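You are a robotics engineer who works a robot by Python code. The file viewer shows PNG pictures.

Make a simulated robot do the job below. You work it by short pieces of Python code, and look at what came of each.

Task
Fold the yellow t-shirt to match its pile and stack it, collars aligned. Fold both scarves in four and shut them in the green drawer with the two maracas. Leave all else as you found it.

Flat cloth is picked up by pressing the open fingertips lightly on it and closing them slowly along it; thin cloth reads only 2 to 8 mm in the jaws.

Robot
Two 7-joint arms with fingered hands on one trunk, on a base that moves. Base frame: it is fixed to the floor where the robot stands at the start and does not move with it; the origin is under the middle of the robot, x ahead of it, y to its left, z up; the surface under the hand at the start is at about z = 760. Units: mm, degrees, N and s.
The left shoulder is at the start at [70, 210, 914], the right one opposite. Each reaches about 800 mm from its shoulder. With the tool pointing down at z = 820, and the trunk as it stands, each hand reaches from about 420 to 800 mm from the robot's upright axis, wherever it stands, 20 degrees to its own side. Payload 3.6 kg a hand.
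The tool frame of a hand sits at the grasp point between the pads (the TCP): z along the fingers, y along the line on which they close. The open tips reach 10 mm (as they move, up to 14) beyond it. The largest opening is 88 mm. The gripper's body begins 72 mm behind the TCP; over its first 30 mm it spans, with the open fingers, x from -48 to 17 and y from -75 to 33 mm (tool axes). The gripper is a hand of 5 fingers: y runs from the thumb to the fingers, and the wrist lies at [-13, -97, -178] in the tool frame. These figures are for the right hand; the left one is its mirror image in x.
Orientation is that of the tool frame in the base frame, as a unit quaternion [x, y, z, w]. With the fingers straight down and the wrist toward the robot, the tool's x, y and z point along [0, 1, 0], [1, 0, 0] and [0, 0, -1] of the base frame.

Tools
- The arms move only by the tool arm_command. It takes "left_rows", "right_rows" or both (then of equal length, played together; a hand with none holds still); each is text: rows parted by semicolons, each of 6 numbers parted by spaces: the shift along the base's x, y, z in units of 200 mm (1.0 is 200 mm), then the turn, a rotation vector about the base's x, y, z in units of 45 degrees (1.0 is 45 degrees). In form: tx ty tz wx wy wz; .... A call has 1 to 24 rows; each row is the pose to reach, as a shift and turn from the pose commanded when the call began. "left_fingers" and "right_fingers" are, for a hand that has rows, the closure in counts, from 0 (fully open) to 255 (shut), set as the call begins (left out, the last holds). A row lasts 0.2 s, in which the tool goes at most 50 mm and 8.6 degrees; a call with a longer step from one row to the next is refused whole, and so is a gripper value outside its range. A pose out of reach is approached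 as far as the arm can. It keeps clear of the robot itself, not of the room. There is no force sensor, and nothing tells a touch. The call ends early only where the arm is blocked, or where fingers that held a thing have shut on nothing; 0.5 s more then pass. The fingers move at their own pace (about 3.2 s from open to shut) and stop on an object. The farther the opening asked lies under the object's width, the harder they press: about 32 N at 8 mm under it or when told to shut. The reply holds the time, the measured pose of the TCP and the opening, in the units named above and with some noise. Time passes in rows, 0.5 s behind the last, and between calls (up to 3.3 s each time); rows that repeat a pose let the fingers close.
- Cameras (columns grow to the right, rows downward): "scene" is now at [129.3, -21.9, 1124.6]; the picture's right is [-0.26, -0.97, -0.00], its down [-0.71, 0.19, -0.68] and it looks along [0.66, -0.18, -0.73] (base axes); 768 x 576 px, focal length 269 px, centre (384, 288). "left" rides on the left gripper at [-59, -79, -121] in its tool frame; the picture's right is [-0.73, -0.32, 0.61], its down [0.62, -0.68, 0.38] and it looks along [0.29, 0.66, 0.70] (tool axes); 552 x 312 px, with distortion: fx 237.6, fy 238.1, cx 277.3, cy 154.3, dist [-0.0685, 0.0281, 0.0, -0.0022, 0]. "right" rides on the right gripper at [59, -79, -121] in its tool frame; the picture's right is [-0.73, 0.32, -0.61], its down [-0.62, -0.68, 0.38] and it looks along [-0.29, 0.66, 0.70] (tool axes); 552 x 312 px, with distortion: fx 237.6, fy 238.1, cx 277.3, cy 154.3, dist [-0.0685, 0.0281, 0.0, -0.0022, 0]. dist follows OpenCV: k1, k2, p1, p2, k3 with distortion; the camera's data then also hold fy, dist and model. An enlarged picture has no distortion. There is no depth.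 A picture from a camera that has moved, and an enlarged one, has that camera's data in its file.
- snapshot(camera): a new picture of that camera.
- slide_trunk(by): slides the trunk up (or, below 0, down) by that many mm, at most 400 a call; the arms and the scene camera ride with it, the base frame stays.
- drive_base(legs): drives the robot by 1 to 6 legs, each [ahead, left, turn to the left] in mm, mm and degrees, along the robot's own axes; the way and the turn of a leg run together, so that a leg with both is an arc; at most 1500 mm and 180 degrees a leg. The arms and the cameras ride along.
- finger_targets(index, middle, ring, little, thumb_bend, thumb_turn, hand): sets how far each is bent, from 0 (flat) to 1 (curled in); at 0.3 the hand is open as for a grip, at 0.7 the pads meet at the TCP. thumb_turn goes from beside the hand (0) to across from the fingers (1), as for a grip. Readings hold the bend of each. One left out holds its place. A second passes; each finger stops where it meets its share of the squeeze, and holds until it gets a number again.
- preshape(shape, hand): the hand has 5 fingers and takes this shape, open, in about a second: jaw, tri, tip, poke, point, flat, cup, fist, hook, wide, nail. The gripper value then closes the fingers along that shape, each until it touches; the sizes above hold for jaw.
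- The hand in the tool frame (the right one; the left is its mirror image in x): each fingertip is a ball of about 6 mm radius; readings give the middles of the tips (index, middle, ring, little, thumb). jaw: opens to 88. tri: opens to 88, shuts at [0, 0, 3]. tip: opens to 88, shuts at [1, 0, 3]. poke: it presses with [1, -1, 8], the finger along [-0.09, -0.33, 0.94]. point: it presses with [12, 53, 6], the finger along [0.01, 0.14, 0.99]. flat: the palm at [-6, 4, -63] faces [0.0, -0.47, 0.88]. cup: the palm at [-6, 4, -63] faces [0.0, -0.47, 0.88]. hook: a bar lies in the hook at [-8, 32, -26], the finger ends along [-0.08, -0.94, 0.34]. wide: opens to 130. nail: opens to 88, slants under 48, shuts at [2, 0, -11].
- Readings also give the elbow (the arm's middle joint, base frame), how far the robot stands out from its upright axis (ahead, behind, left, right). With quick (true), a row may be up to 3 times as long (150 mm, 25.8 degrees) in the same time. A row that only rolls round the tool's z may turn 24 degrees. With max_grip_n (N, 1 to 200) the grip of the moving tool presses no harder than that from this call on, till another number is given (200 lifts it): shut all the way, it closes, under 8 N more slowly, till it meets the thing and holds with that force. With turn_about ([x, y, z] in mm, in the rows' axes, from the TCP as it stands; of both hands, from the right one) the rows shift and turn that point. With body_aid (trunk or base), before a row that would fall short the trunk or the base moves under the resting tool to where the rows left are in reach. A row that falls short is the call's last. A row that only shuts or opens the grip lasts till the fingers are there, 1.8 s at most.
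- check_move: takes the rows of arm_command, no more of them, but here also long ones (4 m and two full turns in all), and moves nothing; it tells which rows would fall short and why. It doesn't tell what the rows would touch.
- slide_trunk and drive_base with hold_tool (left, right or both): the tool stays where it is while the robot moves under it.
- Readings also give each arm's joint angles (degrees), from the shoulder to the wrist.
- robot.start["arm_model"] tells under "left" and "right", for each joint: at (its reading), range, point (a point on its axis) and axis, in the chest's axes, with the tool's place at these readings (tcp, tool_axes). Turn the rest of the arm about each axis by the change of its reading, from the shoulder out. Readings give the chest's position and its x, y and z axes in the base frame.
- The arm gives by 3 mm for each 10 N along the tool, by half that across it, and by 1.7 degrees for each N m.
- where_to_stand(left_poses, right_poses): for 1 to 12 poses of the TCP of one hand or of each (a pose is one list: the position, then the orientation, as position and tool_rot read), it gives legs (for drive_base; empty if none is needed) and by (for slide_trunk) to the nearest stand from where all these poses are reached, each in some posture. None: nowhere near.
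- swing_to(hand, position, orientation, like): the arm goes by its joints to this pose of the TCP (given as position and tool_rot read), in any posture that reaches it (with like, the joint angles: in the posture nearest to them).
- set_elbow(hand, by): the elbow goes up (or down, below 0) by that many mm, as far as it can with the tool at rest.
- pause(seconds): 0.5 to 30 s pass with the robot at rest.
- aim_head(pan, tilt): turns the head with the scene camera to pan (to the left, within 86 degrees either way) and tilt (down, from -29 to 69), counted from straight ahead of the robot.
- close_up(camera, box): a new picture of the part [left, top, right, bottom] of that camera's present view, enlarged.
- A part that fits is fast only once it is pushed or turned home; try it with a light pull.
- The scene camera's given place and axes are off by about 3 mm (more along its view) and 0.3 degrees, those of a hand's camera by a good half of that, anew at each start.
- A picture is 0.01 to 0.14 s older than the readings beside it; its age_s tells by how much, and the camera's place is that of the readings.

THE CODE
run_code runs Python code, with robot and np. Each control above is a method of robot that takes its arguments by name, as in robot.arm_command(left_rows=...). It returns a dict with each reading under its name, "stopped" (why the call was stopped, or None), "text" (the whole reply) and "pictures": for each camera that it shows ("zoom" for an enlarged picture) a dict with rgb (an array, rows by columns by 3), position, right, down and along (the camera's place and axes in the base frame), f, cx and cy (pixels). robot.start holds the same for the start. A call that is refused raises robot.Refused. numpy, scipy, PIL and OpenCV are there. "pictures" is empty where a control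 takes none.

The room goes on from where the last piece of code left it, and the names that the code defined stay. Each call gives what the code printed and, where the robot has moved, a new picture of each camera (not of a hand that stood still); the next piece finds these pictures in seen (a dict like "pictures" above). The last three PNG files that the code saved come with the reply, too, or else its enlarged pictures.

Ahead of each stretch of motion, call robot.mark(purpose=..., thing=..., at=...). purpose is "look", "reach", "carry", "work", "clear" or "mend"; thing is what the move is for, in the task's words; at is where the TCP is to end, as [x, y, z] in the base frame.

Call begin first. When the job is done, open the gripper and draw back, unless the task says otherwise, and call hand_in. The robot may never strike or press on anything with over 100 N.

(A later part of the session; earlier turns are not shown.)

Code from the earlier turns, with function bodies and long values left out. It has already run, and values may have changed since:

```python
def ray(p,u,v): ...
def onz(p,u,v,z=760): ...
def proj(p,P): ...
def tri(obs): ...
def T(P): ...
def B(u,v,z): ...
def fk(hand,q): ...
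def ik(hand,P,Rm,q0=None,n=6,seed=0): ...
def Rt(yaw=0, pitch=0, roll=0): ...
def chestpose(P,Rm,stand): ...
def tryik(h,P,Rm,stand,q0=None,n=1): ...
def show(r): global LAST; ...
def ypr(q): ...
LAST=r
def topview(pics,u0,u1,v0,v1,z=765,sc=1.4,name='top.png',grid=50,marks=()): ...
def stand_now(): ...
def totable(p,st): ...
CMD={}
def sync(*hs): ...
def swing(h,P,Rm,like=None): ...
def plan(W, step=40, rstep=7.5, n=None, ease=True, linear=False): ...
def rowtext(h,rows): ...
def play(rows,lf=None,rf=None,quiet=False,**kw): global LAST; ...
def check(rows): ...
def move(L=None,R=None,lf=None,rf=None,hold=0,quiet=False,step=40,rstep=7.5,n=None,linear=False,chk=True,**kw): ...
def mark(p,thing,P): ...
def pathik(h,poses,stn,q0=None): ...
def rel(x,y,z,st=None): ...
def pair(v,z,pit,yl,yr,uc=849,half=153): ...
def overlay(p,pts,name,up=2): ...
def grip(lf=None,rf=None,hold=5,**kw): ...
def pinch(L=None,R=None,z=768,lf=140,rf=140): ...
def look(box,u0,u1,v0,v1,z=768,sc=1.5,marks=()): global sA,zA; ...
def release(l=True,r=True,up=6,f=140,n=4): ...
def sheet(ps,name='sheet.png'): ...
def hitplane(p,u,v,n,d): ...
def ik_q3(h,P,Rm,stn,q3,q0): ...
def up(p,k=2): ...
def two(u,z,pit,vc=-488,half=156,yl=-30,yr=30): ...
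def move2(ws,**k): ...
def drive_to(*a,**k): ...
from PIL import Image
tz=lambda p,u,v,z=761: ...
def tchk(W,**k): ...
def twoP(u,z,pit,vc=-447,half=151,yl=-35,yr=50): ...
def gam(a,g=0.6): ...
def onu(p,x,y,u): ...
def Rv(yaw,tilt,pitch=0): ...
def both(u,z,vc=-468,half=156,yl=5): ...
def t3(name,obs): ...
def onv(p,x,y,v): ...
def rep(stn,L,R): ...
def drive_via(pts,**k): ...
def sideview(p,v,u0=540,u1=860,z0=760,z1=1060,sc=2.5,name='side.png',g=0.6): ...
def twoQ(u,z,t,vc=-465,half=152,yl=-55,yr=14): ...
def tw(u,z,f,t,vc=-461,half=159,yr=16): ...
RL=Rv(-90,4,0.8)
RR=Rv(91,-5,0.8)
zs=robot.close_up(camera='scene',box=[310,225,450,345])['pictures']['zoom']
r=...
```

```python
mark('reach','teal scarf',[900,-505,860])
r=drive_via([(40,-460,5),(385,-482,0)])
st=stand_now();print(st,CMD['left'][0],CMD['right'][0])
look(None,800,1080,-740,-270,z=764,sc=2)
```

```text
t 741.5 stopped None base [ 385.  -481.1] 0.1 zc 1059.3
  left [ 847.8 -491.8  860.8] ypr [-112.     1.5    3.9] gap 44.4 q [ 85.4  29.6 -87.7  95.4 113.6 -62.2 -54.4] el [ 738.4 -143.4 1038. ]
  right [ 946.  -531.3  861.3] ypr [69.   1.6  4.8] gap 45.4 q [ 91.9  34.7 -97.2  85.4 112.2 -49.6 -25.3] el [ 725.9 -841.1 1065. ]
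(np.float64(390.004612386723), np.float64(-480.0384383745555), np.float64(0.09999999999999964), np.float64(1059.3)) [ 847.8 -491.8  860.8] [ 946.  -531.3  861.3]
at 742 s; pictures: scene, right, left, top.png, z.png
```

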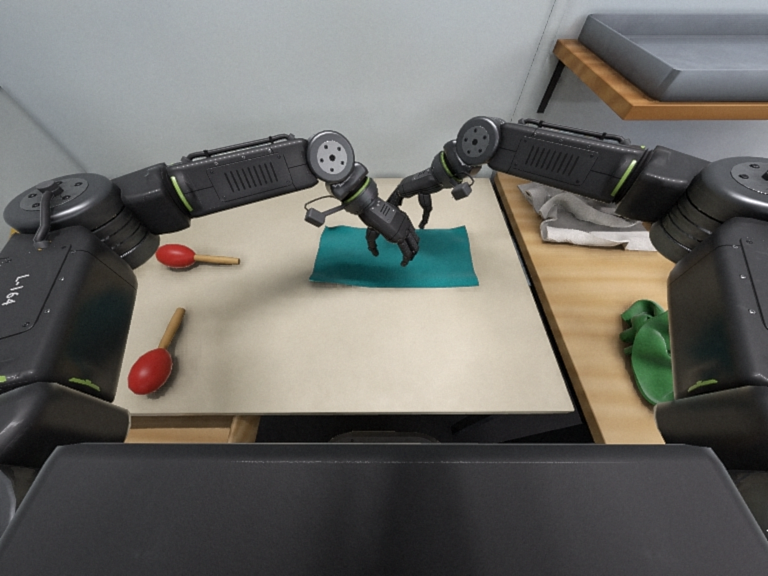

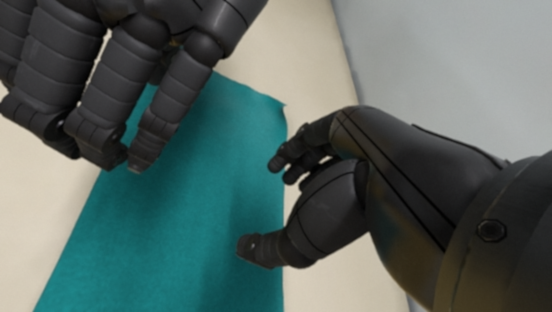

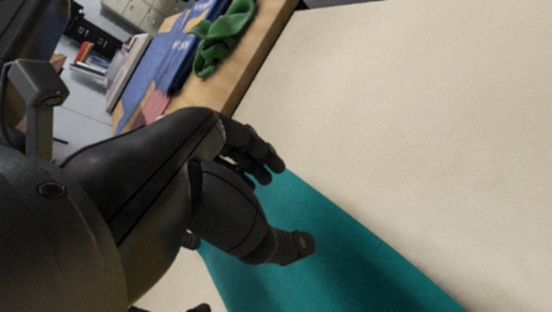

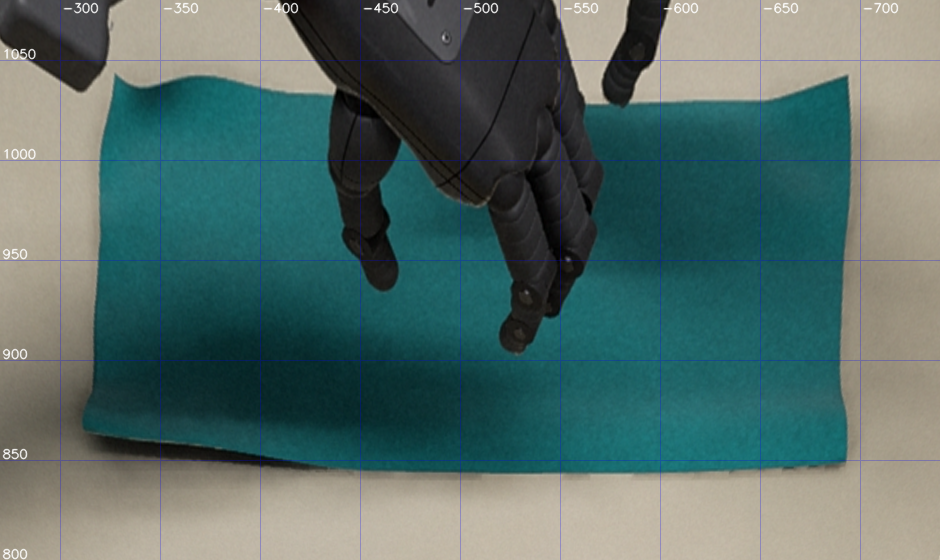

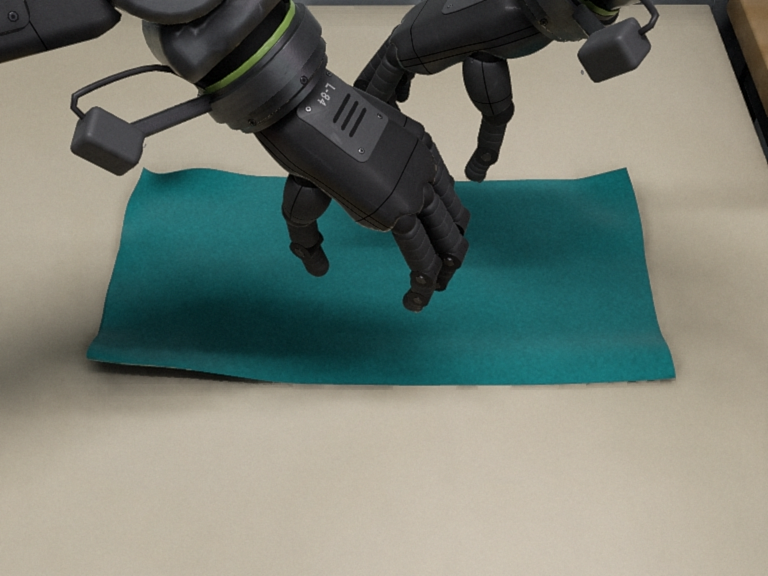

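```python
g=globals()
ks=[k for k in g if not k.startswith('_')]
print(ks[-90:])
for k in ks:
    v=g[k]
    if isinstance(v,(int,float,np.floating)) and 755<v<810: print(k,v)
    if isinstance(v,(tuple,list)) and len(v)==3 and all(isinstance(a,(int,float,np.floating)) for a in v): print(k,v)
    if isinstance(v,np.ndarray) and v.shape==(3,) and 755<v[2]<812: print(k,v)
```

```text
['ob', 'lB', 'rB', 'up', 'sT', 'zT', 'zR', 'zL', 'ch', 'zP', 'zL0', 'sH', 'two', 'move2', 'P0', 'inspect', 'f', 'pr', 'tz', 'L_', 'R_', 'zr2', 'tchk', 'ym', 'pm', 'twoP', 'D', 'Sl', 'lift', 'W', 'res', 'gam', 'nU', 'onu', 'Rv', 'twoQ', 'LP', 'pre', 'q1', 't', 'pp', 'RR', 'S1', 'S2', 'WL', 'WR', 'both', 'px', 'zd', 'ze', 't3', 'Wd', 'nV', 'onv', 'zt', 'vl', 'qL', 'qR', 'rep', 'Rp', 'Lp', 'Sp', 'x', 'y', 'drive_via', 'sideview', 'd', 'g', 'R0L', 'ax', 'ang', 'Rh', 'Ra', 'Rb', 'sl', 'tw', 'RLn', 'RRf', 'am', 'itertools', 't0', 'u0', 'v0', 'row', 'e', 'e2', 'q2', 'm2', 'el2', 'RL']
X [ 787.8 -398.8  782.1]
b [ 832.4 -245.4  780.4]
c [ 821.2 -254.2  775.7]
at 742 s; pictures: none, as the robot has not moved
```

```python
mark('reach','teal scarf',[910,-504,768])
RLn=Rv(-90,4,0.8);RRf=Rv(92,-6,0.8)
r=move(L=[((859,-503,805),RLn),((861,-504,780),RLn),((861,-504,767.5),RLn)],R=[((956,-506,805),RRf),((958,-504,780),RRf),((958,-504,767.5),RRf)],lf=80,rf=80,step=18,rstep=6)
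print(r['left_fingertips'],r['right_fingertips'])
zs=robot.close_up(camera='scene',box=[300,190,490,310])['pictures']['zoom']
Image.fromarray(gam(zs['rgb'],0.7)).save('z.png')
```

```text
t 743.5 stopped None base [ 384.9 -481. ] 0.1 zc 1060.0
  left [ 861.4 -504.3  770.5] ypr [-90.4   0.7   4.3] gap 60.2 q [ 80.3  28.8 -97.6  97.3  93.  -42.8 -28.4] el [ 735.4 -147.4 1009. ]
  right [ 958.6 -503.5  770.7] ypr [91.9  0.9  5.8] gap 61.0 q [ 78.   18.6 -90.1  57.2 119.1 -64.3 -62.4] el [ 750.7 -760.8  997. ]
  >> ["left joints allow a turn about the tool's z of: [90.0, -180.0]", "right joints allow a turn about the tool's z of: [70.0, -20.0]"]
[[-4.6, 36.4, 3.3], [8.7, 36.2, 4.5], [23.7, 36.7, 0.1], [36.2, 37.7, -11.5], [0.8, -36.7, 1.7]] [[5.3, 36.3, 3.5], [-9.2, 36.4, 3.2], [-23.0, 36.5, 0.2], [-35.1, 34.5, -9.4], [-0.3, -37.0, 1.9]]
at 744 s; pictures: scene, right, left, z.png
```

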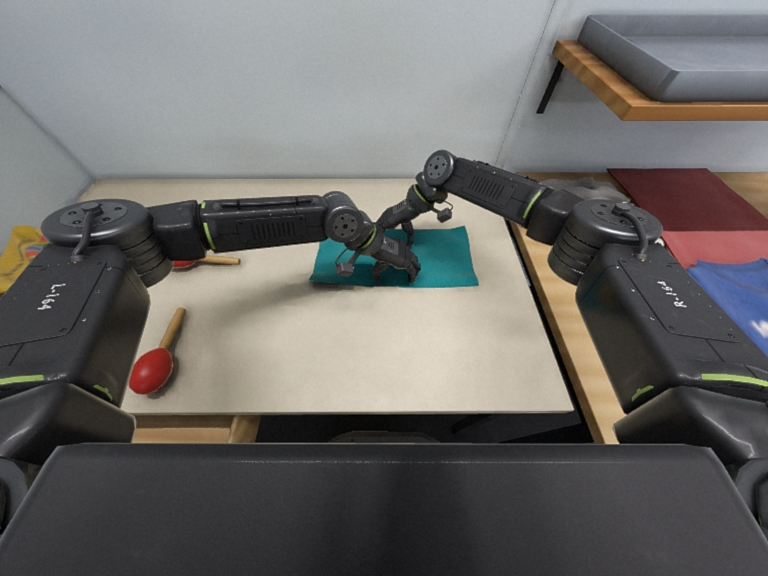

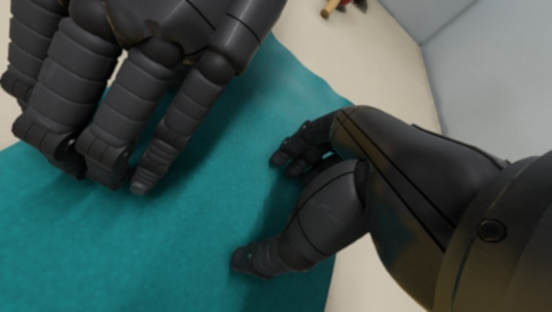

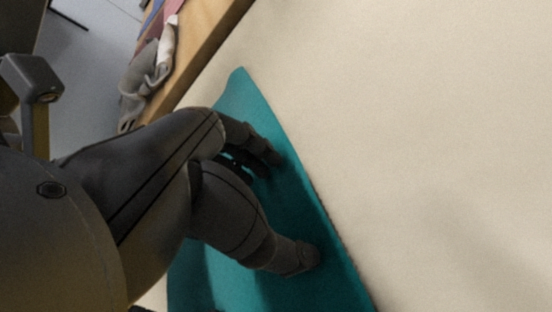

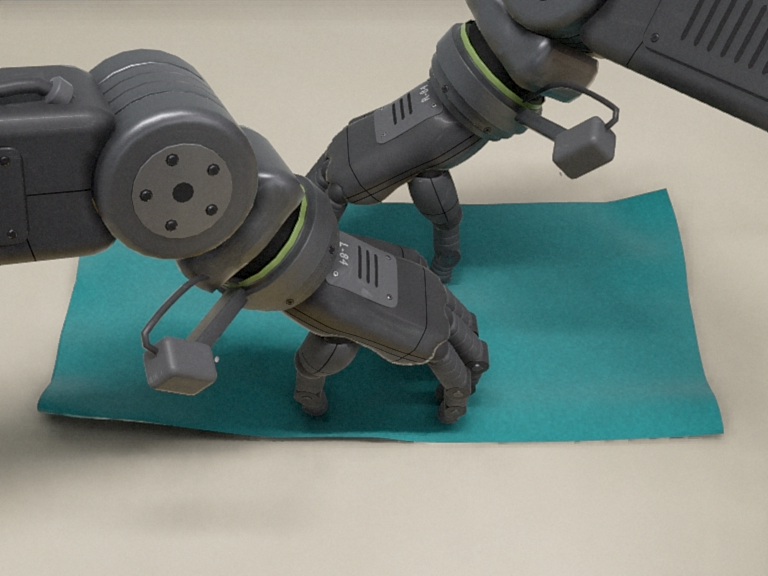

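```python
mark('work','teal scarf',[910,-504,805])
CMD['left']=(np.array([861,-504,767.5]),RLn);CMD['right']=(np.array([958,-504,767.5]),RRf)
rows={'left':[(np.array([861,-504,766.5]),RLn)]*12,'right':[(np.array([958,-504,766.5]),RRf)]*12}
r=play(rows,255,255,max_grip_n=15)
print(r['left_fingertips'],r['right_fingertips'])
zs=robot.close_up(camera='scene',box=[300,190,490,310])['pictures']['zoom']
Image.fromarray(gam(zs['rgb'],0.7)).save('z.png')
```

```text
t 746.7 stopped None base [ 384.9 -481. ] 0.1 zc 1059.7
  left [ 861.8 -504.6  771.2] ypr [-90.1   0.8   4.2] gap 1.9 q [ 80.3  28.8 -97.5  97.2  93.1 -42.8 -28.3] el [ 735.4 -147.4 1009. ]
  right [ 958.6 -502.8  771.2] ypr [91.9  0.9  5.8] gap 2.4 q [ 78.   18.5 -90.1  57.  119.1 -64.4 -62.4] el [ 750.5 -759.8  997. ]
  >> ["left joints allow a turn about the tool's z of: [90.0, -180.0]", "right joints allow a turn about the tool's z of: [70.0, -20.0]"]
[[-4.2, 2.7, 4.3], [9.5, -1.1, 4.0], [23.5, -1.1, -0.1], [36.1, 0.3, -10.3], [1.9, -20.9, 2.9]] [[5.3, -1.1, 1.3], [-9.1, 2.6, 3.3], [-23.6, -2.7, -0.3], [-34.5, -0.3, -10.2], [0.0, -19.2, 2.5]]
at 748 s; pictures: scene, right, left, z.png
```

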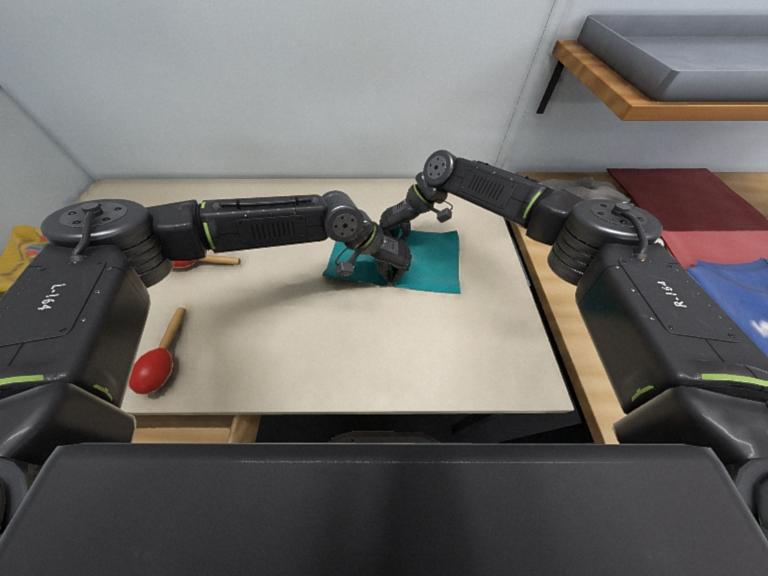

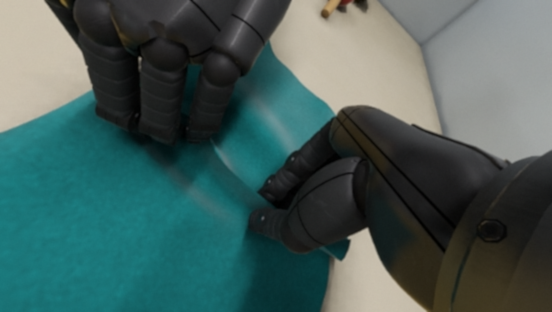

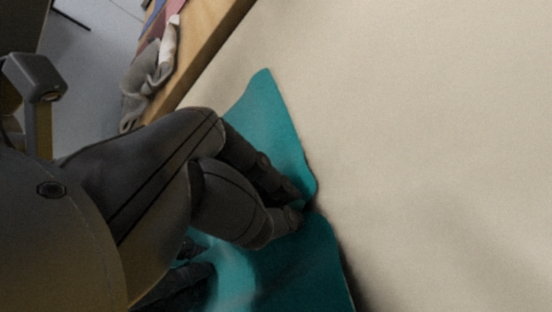

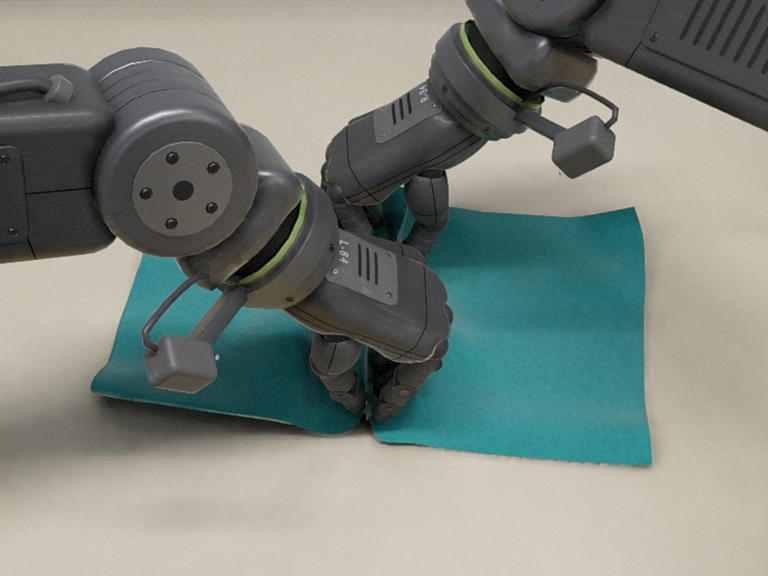

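```python
zz=[768.5,770,771,771.5,772,774,779,787,796,805]
rows={'left':[(np.array([861,-504,z]),RLn) for z in zz],'right':[(np.array([958,-504,z]),RRf) for z in zz]}
r=play(rows)
print(r['left_fingertips'],r['right_fingertips'])
zs=robot.close_up(camera='scene',box=[300,180,490,310])['pictures']['zoom']
Image.fromarray(gam(zs['rgb'],0.7)).save('z.png')
zr=robot.close_up(camera='right',box=[180,130,400,312])['pictures']['zoom']
Image.fromarray(gam(zr['rgb'],0.6)).save('zr.png')
zl=robot.close_up(camera='left',box=[150,130,400,312])['pictures']['zoom']
Image.fromarray(gam(zl['rgb'],0.6)).save('zl.png')
```

```text
t 750.1 stopped None base [ 384.9 -481. ] 0.1 zc 1059.7
  left [ 862.3 -503.5  804. ] ypr [-90.2   0.8   4. ] gap 0.0 q [ 84.2  29.8 -96.5  99.6  95.6 -45.1 -26.7] el [ 736. -142. 1028.]
  right [ 959.2 -504.1  804.2] ypr [91.8  0.9  6.1] gap 0.0 q [ 81.7  20.2 -90.3  60.5 120.2 -65.8 -59.1] el [ 751.9 -768.8 1017. ]
  >> ["left joints allow a turn about the tool's z of: [80.0, -180.0]", "right joints allow a turn about the tool's z of: [70.0, -20.0]"]
[[-4.1, -0.8, 1.7], [10.2, -0.9, 4.0], [23.5, -1.1, -0.1], [36.1, 0.3, -10.3], [1.4, -11.1, 2.5]] [[4.3, -0.4, 2.9], [-9.5, 1.2, 2.3], [-23.7, 0.5, 1.3], [-34.5, -0.3, -10.2], [1.0, -12.2, 3.5]]
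at 750 s; pictures: scene, right, left, z.png, zr.png, zl.png
```

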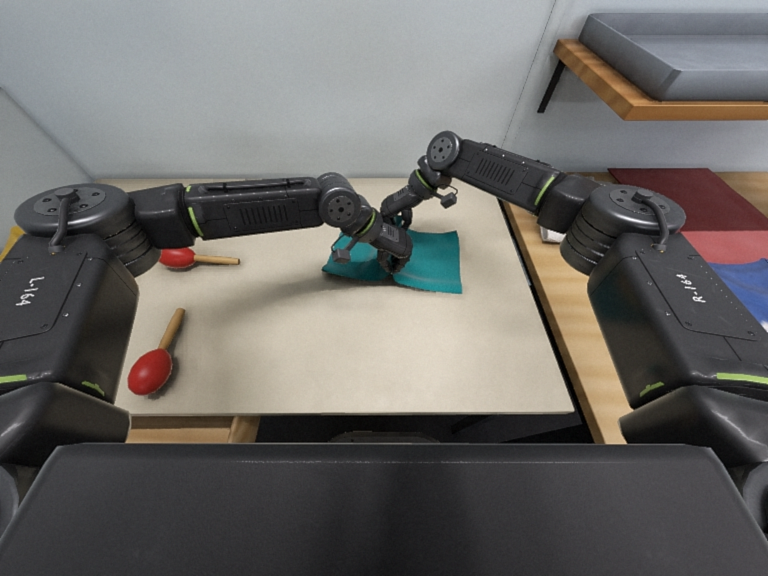

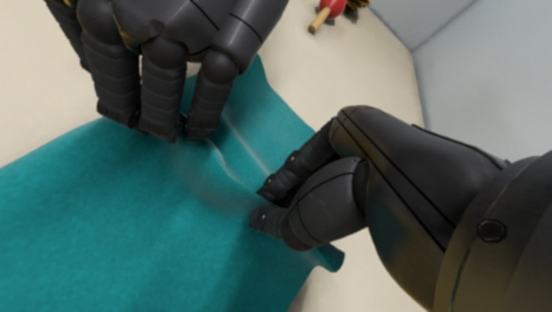

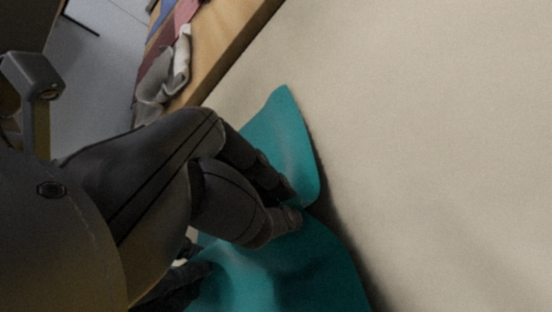

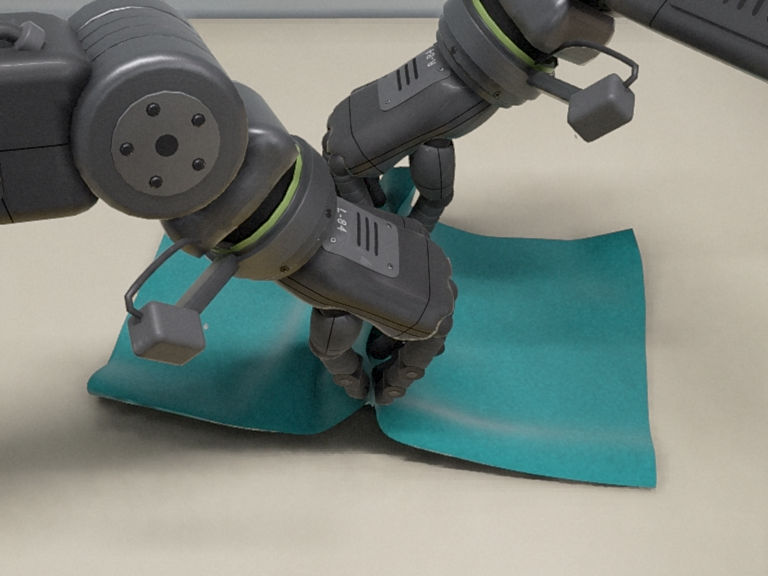

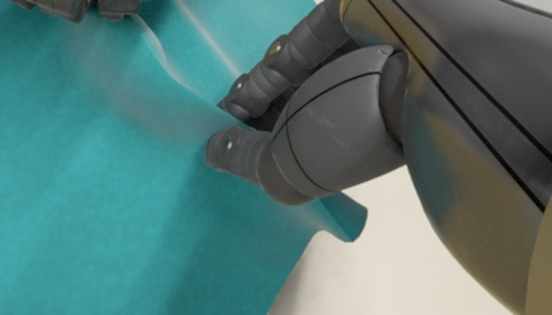

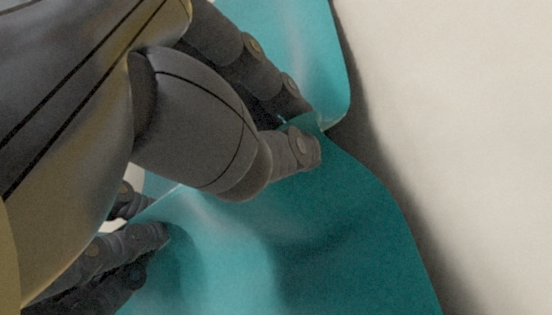

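```python
mark('work','teal scarf',[910,-504,865])
r=move(L=[((861,-504,865),None)],R=[((958,-504,865),None)],step=14)
zs=robot.close_up(camera='scene',box=[300,170,490,310])['pictures']['zoom']
Image.fromarray(gam(zs['rgb'],0.7)).save('z.png')
zr=robot.close_up(camera='right',box=[180,130,400,312])['pictures']['zoom']
Image.fromarray(gam(zr['rgb'],0.6)).save('zr.png')
```

```text
t 751.8 stopped None base [ 384.9 -481. ] 0.1 zc 1057.2
  left [ 862.  -503.8  864.1] ypr [-90.2   0.8   4. ] gap 0.0 q [ 89.5  30.6 -92.  101.6 100.  -51.1 -24.5] el [ 736.2 -138.8 1054. ]
  right [ 959.6 -503.7  864.1] ypr [91.8  0.9  6.1] gap 0.0 q [ 88.4  21.2 -90.4  62.9 123.2 -69.3 -55.1] el [ 753.4 -774.6 1049. ]
  >> ["left joints allow a turn about the tool's z of: [70.0, -170.0]", "right joints allow a turn about the tool's z of: [70.0, -20.0]"]
at 752 s; pictures: scene, right, left, z.png, zr.png
```

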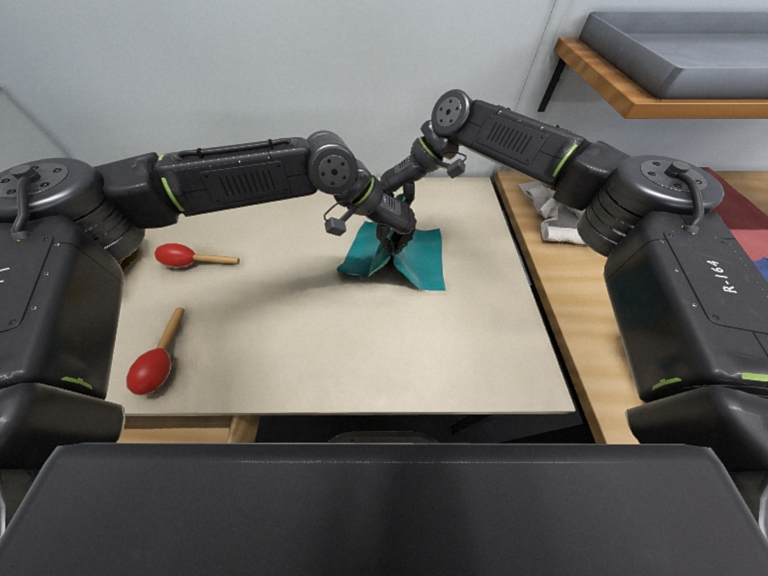

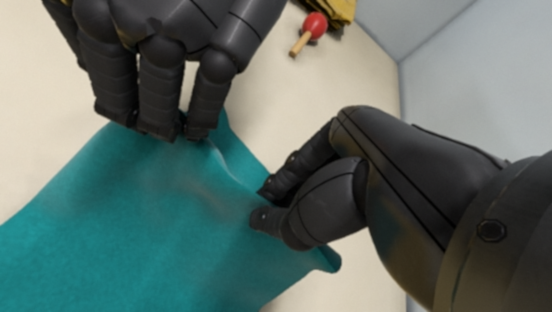

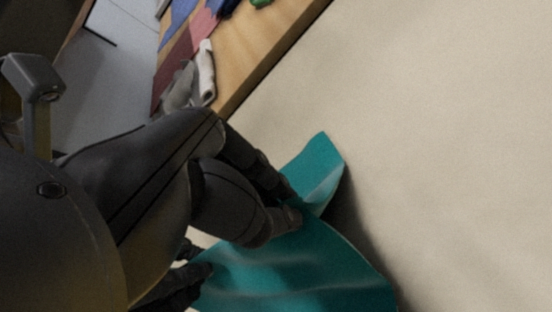

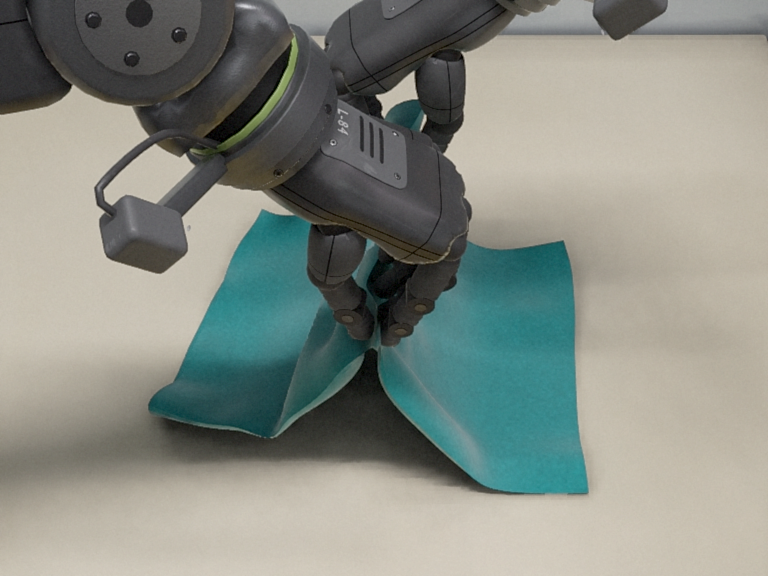

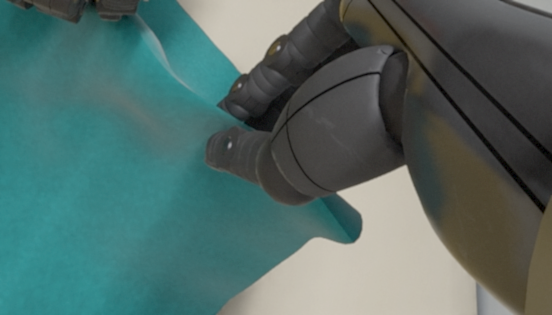

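```python
mark('work','teal scarf',[910,-504,980])
r=move(L=[((861,-504,980),None)],R=[((958,-504,980),Rv(91,-5,0.8))],step=16)
zs=robot.close_up(camera='scene',box=[295,140,495,300])['pictures']['zoom']
Image.fromarray(gam(zs['rgb'],0.7)).save('z.png')
```

```text
t 754.5 stopped None base [ 384.9 -481. ] 0.1 zc 1058.9
  left [ 862.4 -503.8  979.3] ypr [-90.2   0.8   4. ] gap 0.0 q [100.2  29.6 -85.3  98.5 110.5 -61.5 -23.3] el [ 734.3 -143.5 1111. ]
  right [ 959.2 -503.7  979.5] ypr [90.8  1.   5.1] gap 0.0 q [100.9  20.7 -90.9  61.6 129.5 -75.9 -49.9] el [ 749.5 -771.5 1115. ]
  >> ["left joints allow a turn about the tool's z of: [50.0, -150.0]", "right joints allow a turn about the tool's z of: [70.0, -10.0]"]
at 755 s; pictures: scene, right, left, z.png
```

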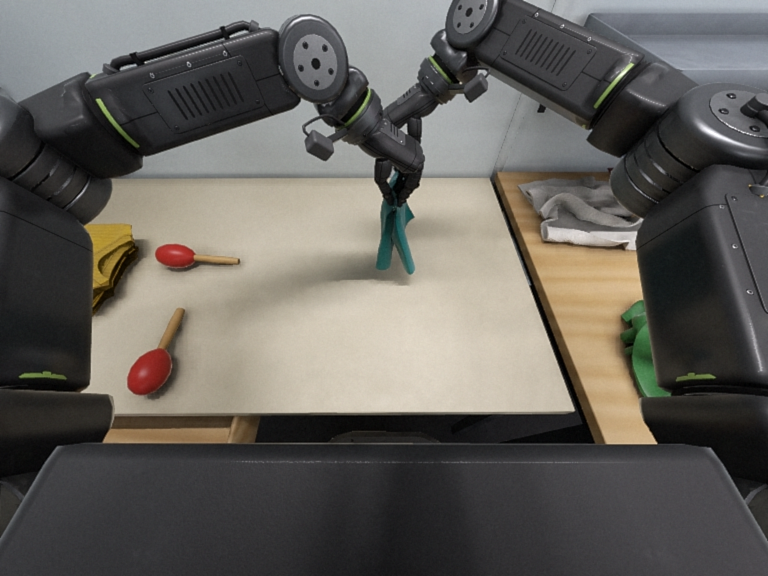

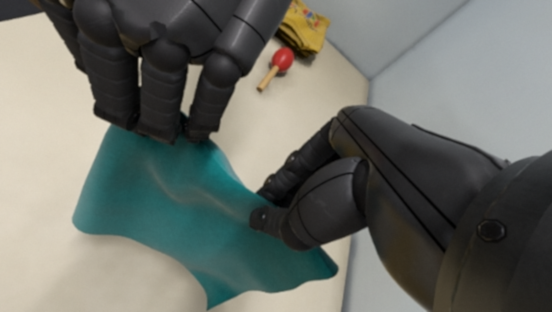

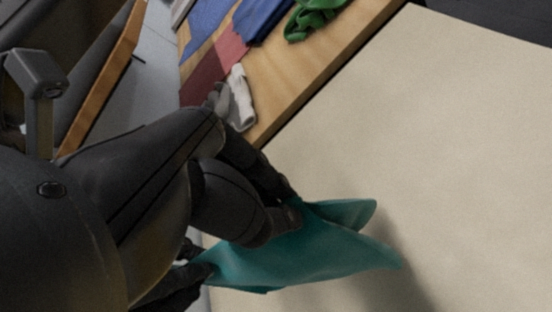

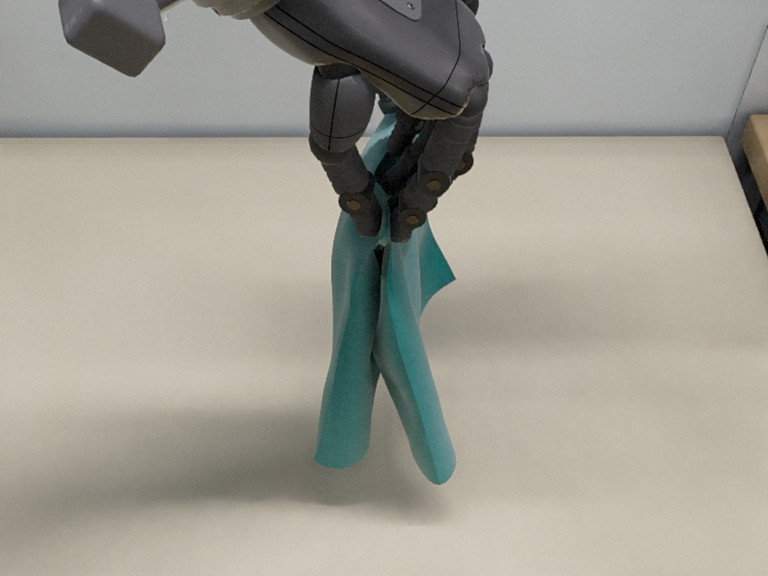

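```python
pl,pr=seen['left'],seen['right']
t3('near right',[(zs,440,484),(pl,375,201),(pr,74,226)])
t3('near left',[(zs,316,460),(pl,403,267)])
t3('far right',[(zs,456,279),(pr,208,310)])
qL=np.array(LAST['left_joint angles']);qR=np.array(LAST['right_joint angles'])
for stn in [(-50,-230,8,1058),(-40,-280,15,1058),(-30,-320,22,1058)]:
    print(stn)
    for v,z in [(-275,900),(-275,790),(-130,710),(-22,665)]:
        rep(stn,((384,v,z),Rv(-90,4,0.8)),((481,v,z),Rv(91,-5,0.8)))
```

```text
near right [ 849.7 -540.4  801.5] [5.  2.8 5.2]
near left [ 861.1 -462.8  813.9] [1.4 1.4]
far right [1006.7 -554.7  821.3] [0.4 0.4]
(-50, -230, 8, 1058)
   left (384, -275, 900) err 0.0 [ 94.  18. -91. 100. 102. -52. -20.] m 29 el [ 276.   96. 1079.]
   right (481, -275, 900) err 0.0 [ 94.  45. -93.  89. 122. -64. -44.] m 17 el [ 310. -587. 1075.]
   left (384, -275, 790) err 0.0 [ 78.  17. -92.  97.  88. -49. -23.] m 32 el [271.  93. 994.]
   right (481, -275, 790) err 0.0 [ 77.  43. -88.  86. 113. -58. -49.] m 23 el [ 308. -581. 1006.]
   left (384, -130, 710) err 0.0 [ 64.  38. -87.  99.  92. -49. -48.] m 32 el [196. 186. 945.]
   right (481, -130, 710) err 0.0 [ 67.  17. -84.  66. 100. -54. -45.] m 27 el [ 331. -453.  943.]
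   left (384, -22, 665) err 0.0 [ 56.  48. -81.  91. 102. -52. -71.] m 29 el [147. 222. 934.]
   right (481, -22, 665) err 0.0 [ 63. -13. -75.  22.  98. -55. -62.] m 10 el [ 295. -295.  934.]
(-40, -280, 15, 1058)
   left (384, -275, 900) err 0.0 [ 94.  17. -91. 100. 107. -54. -29.] m 27 el [ 245.   82. 1078.]
   right (481, -275, 900) err 0.0 [ 93.  50. -91.  97. 117. -60. -34.] m 21 el [ 347. -617. 1070.]
   left (384, -275, 790) err 0.0 [ 78.  17. -92.  97.  93. -50. -31.] m 31 el [240.  78. 995.]
   right (481, -275, 790) err 0.0 [ 74.  49. -85.  94. 106. -55. -39.] m 26 el [ 344. -612. 1001.]
   left (384, -130, 710) err 0.0 [ 66.  36. -88.  95.  99. -52. -58.] m 29 el [166. 154. 950.]
   right (481, -130, 710) err 0.0 [ 65.  21. -82.  71.  95. -51. -36.] m 30 el [ 364. -476.  939.]
   left (384, -22, 665) err 0.0 [ 60.  43. -85.  83. 108. -56. -81.] m 25 el [128. 179. 939.]
   right (481, -22, 665) err 0.0 [ 63.  -8. -75.  30.  95. -51. -52.] m 15 el [ 322. -327.  927.]
(-30, -320, 22, 1058)
   left (384, -275, 900) err 0.0 [ 94.  15. -91.  98. 112. -55. -37.] m 26 el [ 215.   63. 1078.]
   right (481, -275, 900) err 0.0 [ 92.  56. -90. 104. 111. -58. -25.] m 23 el [ 382. -637. 1066.]
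   left (384, -275, 790) err 0.0 [ 79.  15. -93.  95.  98. -52. -40.] m 29 el [212.  59. 997.]
   right (481, -275, 790) err 0.0 [ 72.  54. -83. 101. 101. -52. -30.] m 29 el [ 377. -632.  999.]
   left (384, -130, 710) err 0.0 [ 68.  31. -91.  89. 105. -55. -67.] m 26 el [144. 121. 956.]
   right (481, -130, 710) err 0.0 [ 64.  26. -81.  76.  89. -48. -27.] m 33 el [ 395. -493.  937.]
   left (384, -22, 665) err 0.0 [ 64.  36. -89.  74. 114. -61. -90.] m 20 el [117. 137. 944.]
   right (481, -22, 665) err 0.0 [ 62.  -2. -75.  37.  91. -48. -43.] m 21 el [ 351. -353.  921.]
at 755 s; pictures: none, as the robot has not moved
```

```python
mark('carry','teal scarf',[490,-205,980])
r=drive_via([(70,-470,2),(-30,-310,14)])
st=stand_now();print(st,CMD['left'][0],CMD['right'][0])
RL=Rv(-90,4,0.8);RR=Rv(91,-5,0.8)
path=[(-268,915),(-275,850),(-255,795),(-205,762),(-160,735),(-115,700),(-70,676),(-22,666)]
def WW(path,uL=382): return {'left':[((uL,v,z),RL) for v,z in path],'right':[((uL+97,v,z),RR) for v,z in path]}
print(tchk(WW(path)))
look(None,240,700,-330,330,z=722,sc=1.5)
```

```text
t 759.8 stopped None base [ -23.2 -316.3] 14.3 zc 1058.9
  left [ 442.6 -217.9  979.7] ypr [-75.9   0.9   4.1] gap 0.0 q [100.2  29.6 -85.3  98.6 110.5 -61.5 -23.3] el [ 230.1   98.8 1111. ]
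  right [ 536.6 -193.8  979.6] ypr [105.    0.9   5. ] gap 0.0 q [100.9  20.7 -90.9  61.7 129.4 -75.9 -49.9] el [ 399.6 -505.9 1115. ]
(np.float64(-19.63834999541221), np.float64(-311.0298783227388), np.float64(14.299999999999999), np.float64(1058.9)) [ 442.6 -217.9  979.7] [ 536.6 -193.8  979.6]
['every row is in reach']
at 762 s; pictures: scene, right, left, top.png, z.png
```

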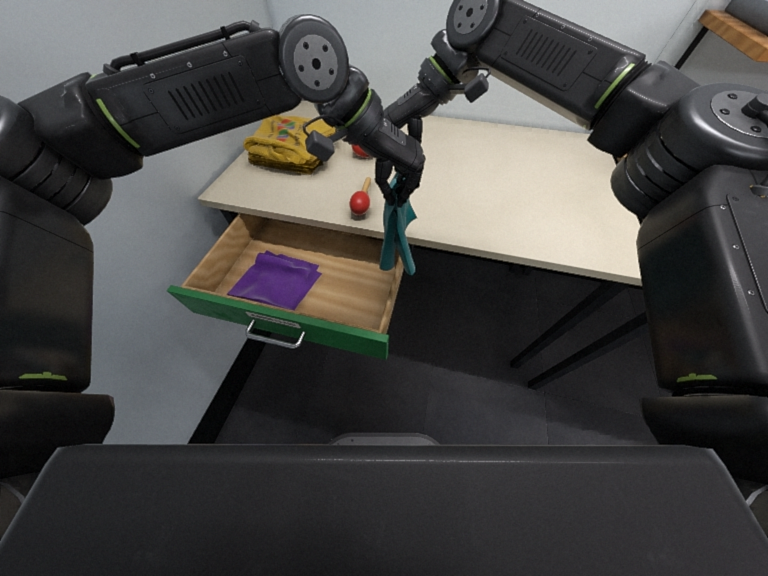

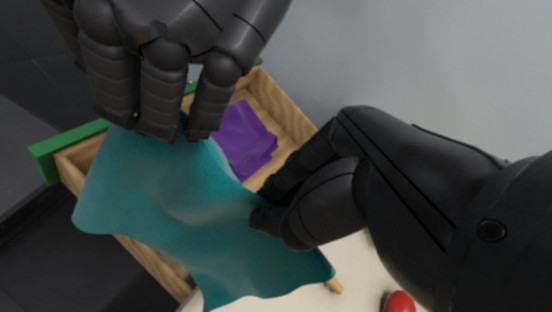

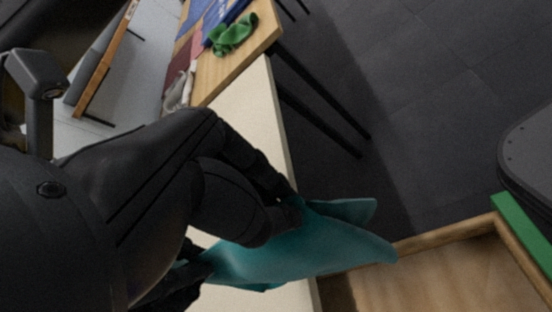

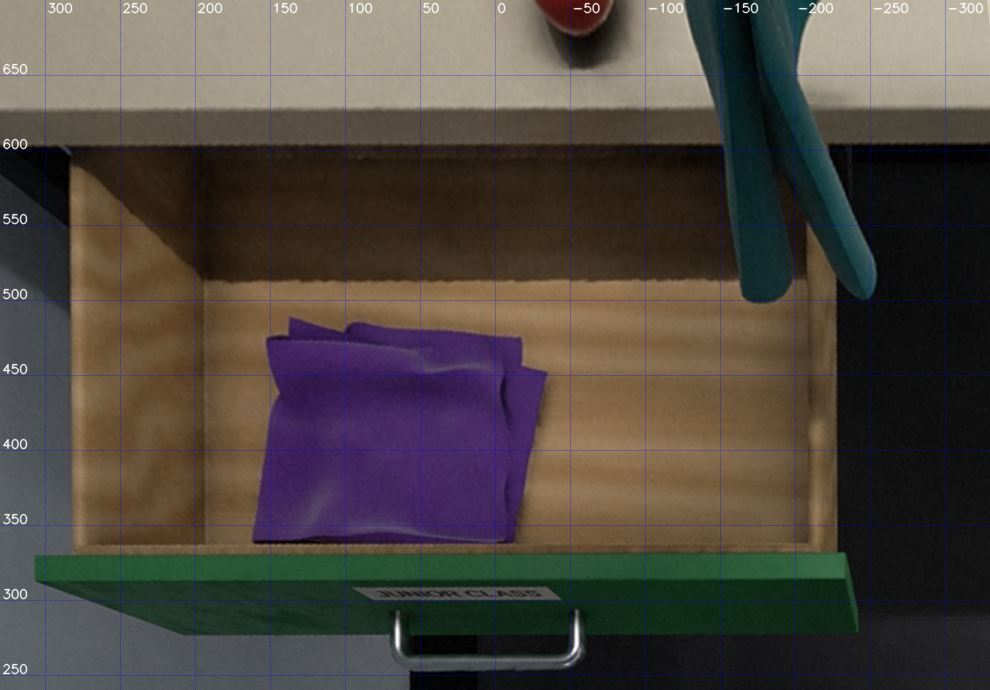

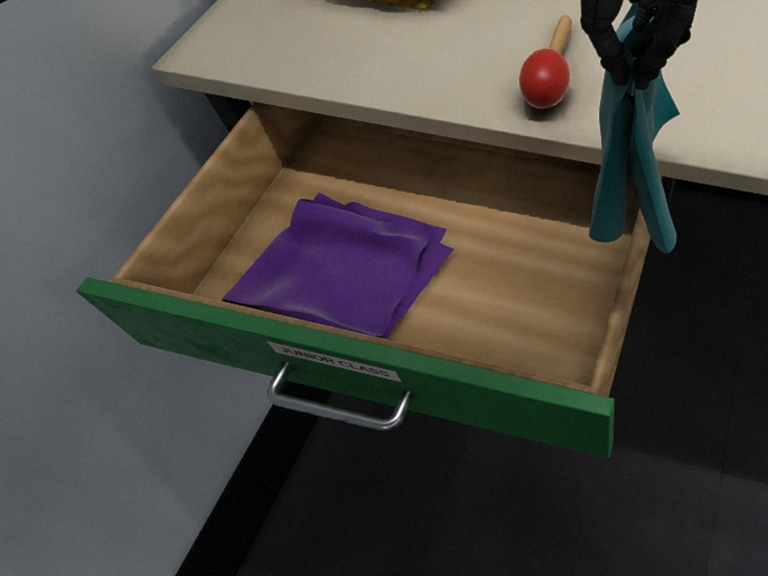

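```python
mark('carry','teal scarf',[430,-22,666])
W=WW(path[:6])
r=move(L=W['left'],R=W['right'],step=24,rstep=5)
zs=robot.close_up(camera='scene',box=[270,215,430,345])['pictures']['zoom']
Image.fromarray(gam(zs['rgb'],0.7)).save('z.png')
```

```text
t 767.6 stopped None base [ -23.2 -316.3] 14.2 zc 1058.6
  left [ 383.1 -116.2  699.4] ypr [-89.9   0.8   3.8] gap 0.0 q [ 70.1  44.5 -96.5  98.7 105.5 -47.2 -65.1] el [162.8 152.  974. ]
  right [ 479.  -116.1  699.5] ypr [91.1  0.8  4.9] gap 0.0 q [  76.2   12.7 -103.3   67.3  109.4  -37.6  -34.3] el [ 392.7 -465.3  979. ]
  >> ["left joints allow a turn about the tool's z of: [100.0, -30.0]", "right joints allow a turn about the tool's z of: [10.0, -40.0]"]
at 768 s; pictures: scene, right, left, z.png
```

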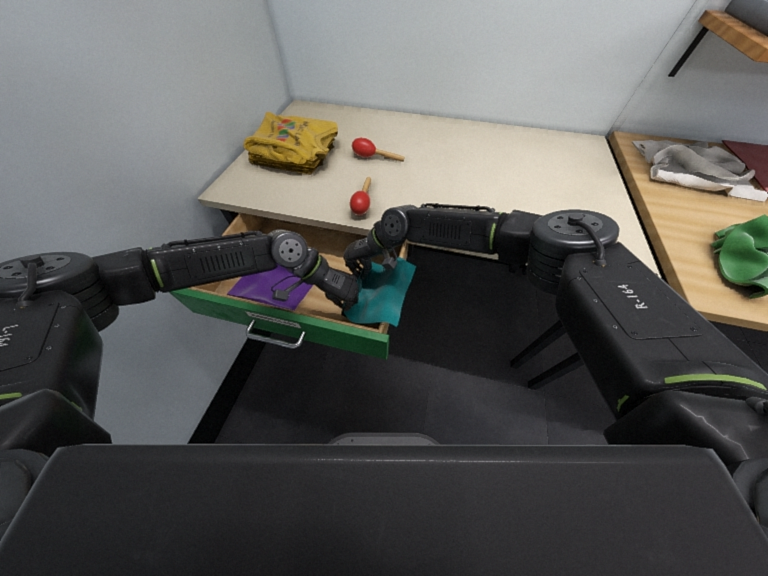

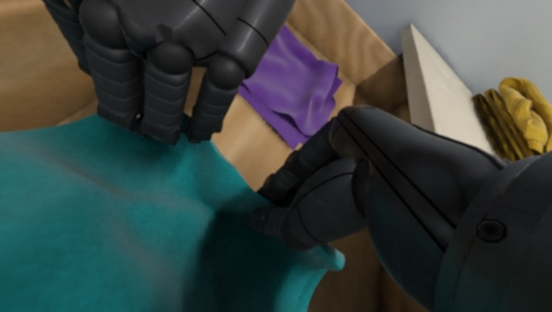

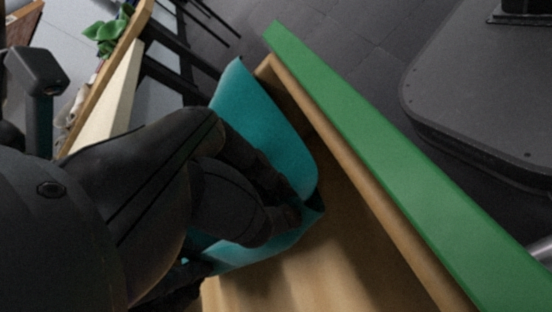

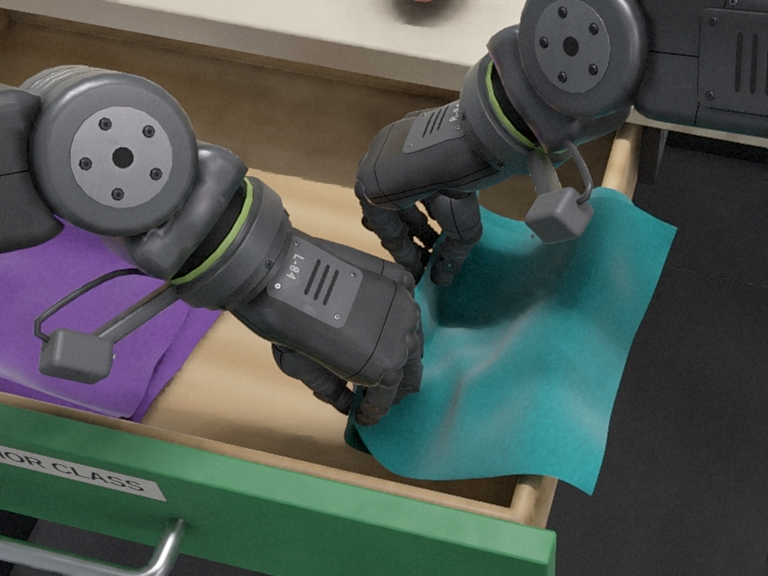

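```python
zl=robot.close_up(camera='left',box=[170,40,400,300])['pictures']['zoom']
Image.fromarray(gam(zl['rgb'],0.5)).resize((1104,630)).save('zl.png')
zl2=robot.close_up(camera='left',box=[250,150,370,270])['pictures']['zoom']
Image.fromarray(gam(zl2['rgb'],0.5)).resize((1104,630)).save('zl2.png')
z2=robot.close_up(camera='scene',box=[330,280,420,340])['pictures']['zoom']
Image.fromarray(gam(z2['rgb'],0.55)).save('z.png')
```

```text
at 772 s; pictures: zl.png, zl2.png, z.png
```

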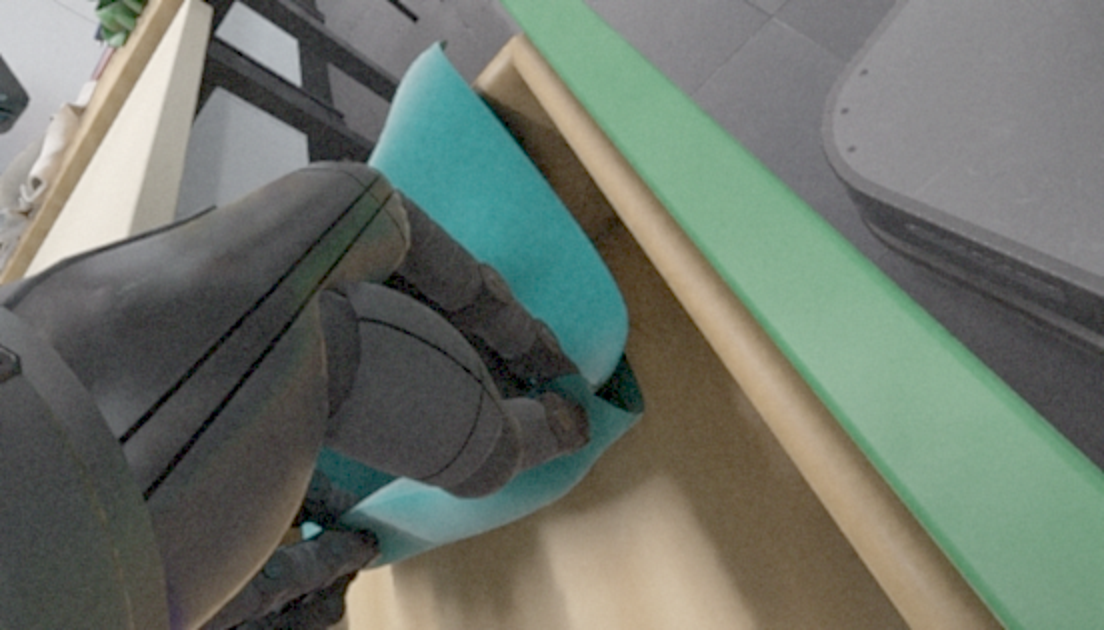

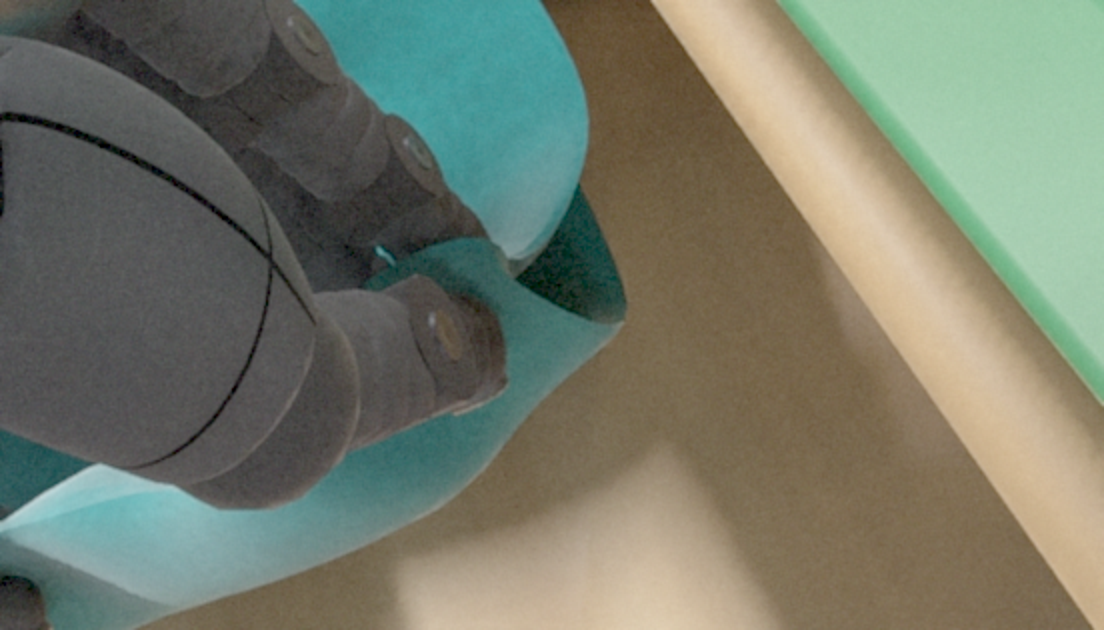

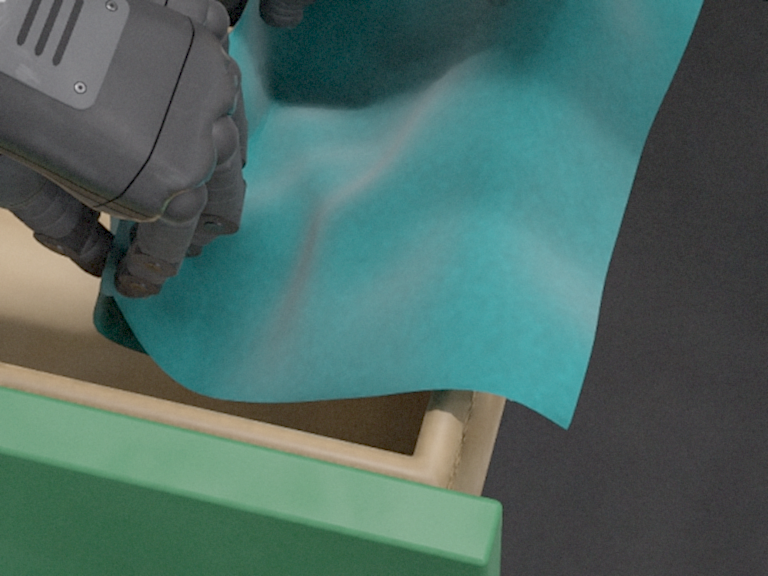

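```python
W=WW([(-70,677),(-22,666)])
r=move(L=W['left'],R=W['right'],step=14)
zs=robot.close_up(camera='scene',box=[260,215,420,345])['pictures']['zoom']
Image.fromarray(gam(zs['rgb'],0.7)).save('z.png')
```

```text
t 774.3 stopped None base [ -23.2 -316.3] 14.2 zc 1059.5
  left [383.1 -23.2 666. ] ypr [-89.8   0.8   3.8] gap 0.0 q [ 64.7  50.3 -92.9  87.2 114.8 -52.9 -86. ] el [130.8 167.1 965. ]
  right [480.1 -21.8 664.7] ypr [91.1  0.8  4.9] gap 0.0 q [ 66.7 -16.2 -93.4  20.6 114.5 -46.7 -55.5] el [ 323.4 -324.6  945. ]
  >> ["left joints allow a turn about the tool's z of: [100.0, -40.0]", "right joints allow a turn about the tool's z of: [0.0, 0.0]"]
at 775 s; pictures: scene, right, left, z.png
```

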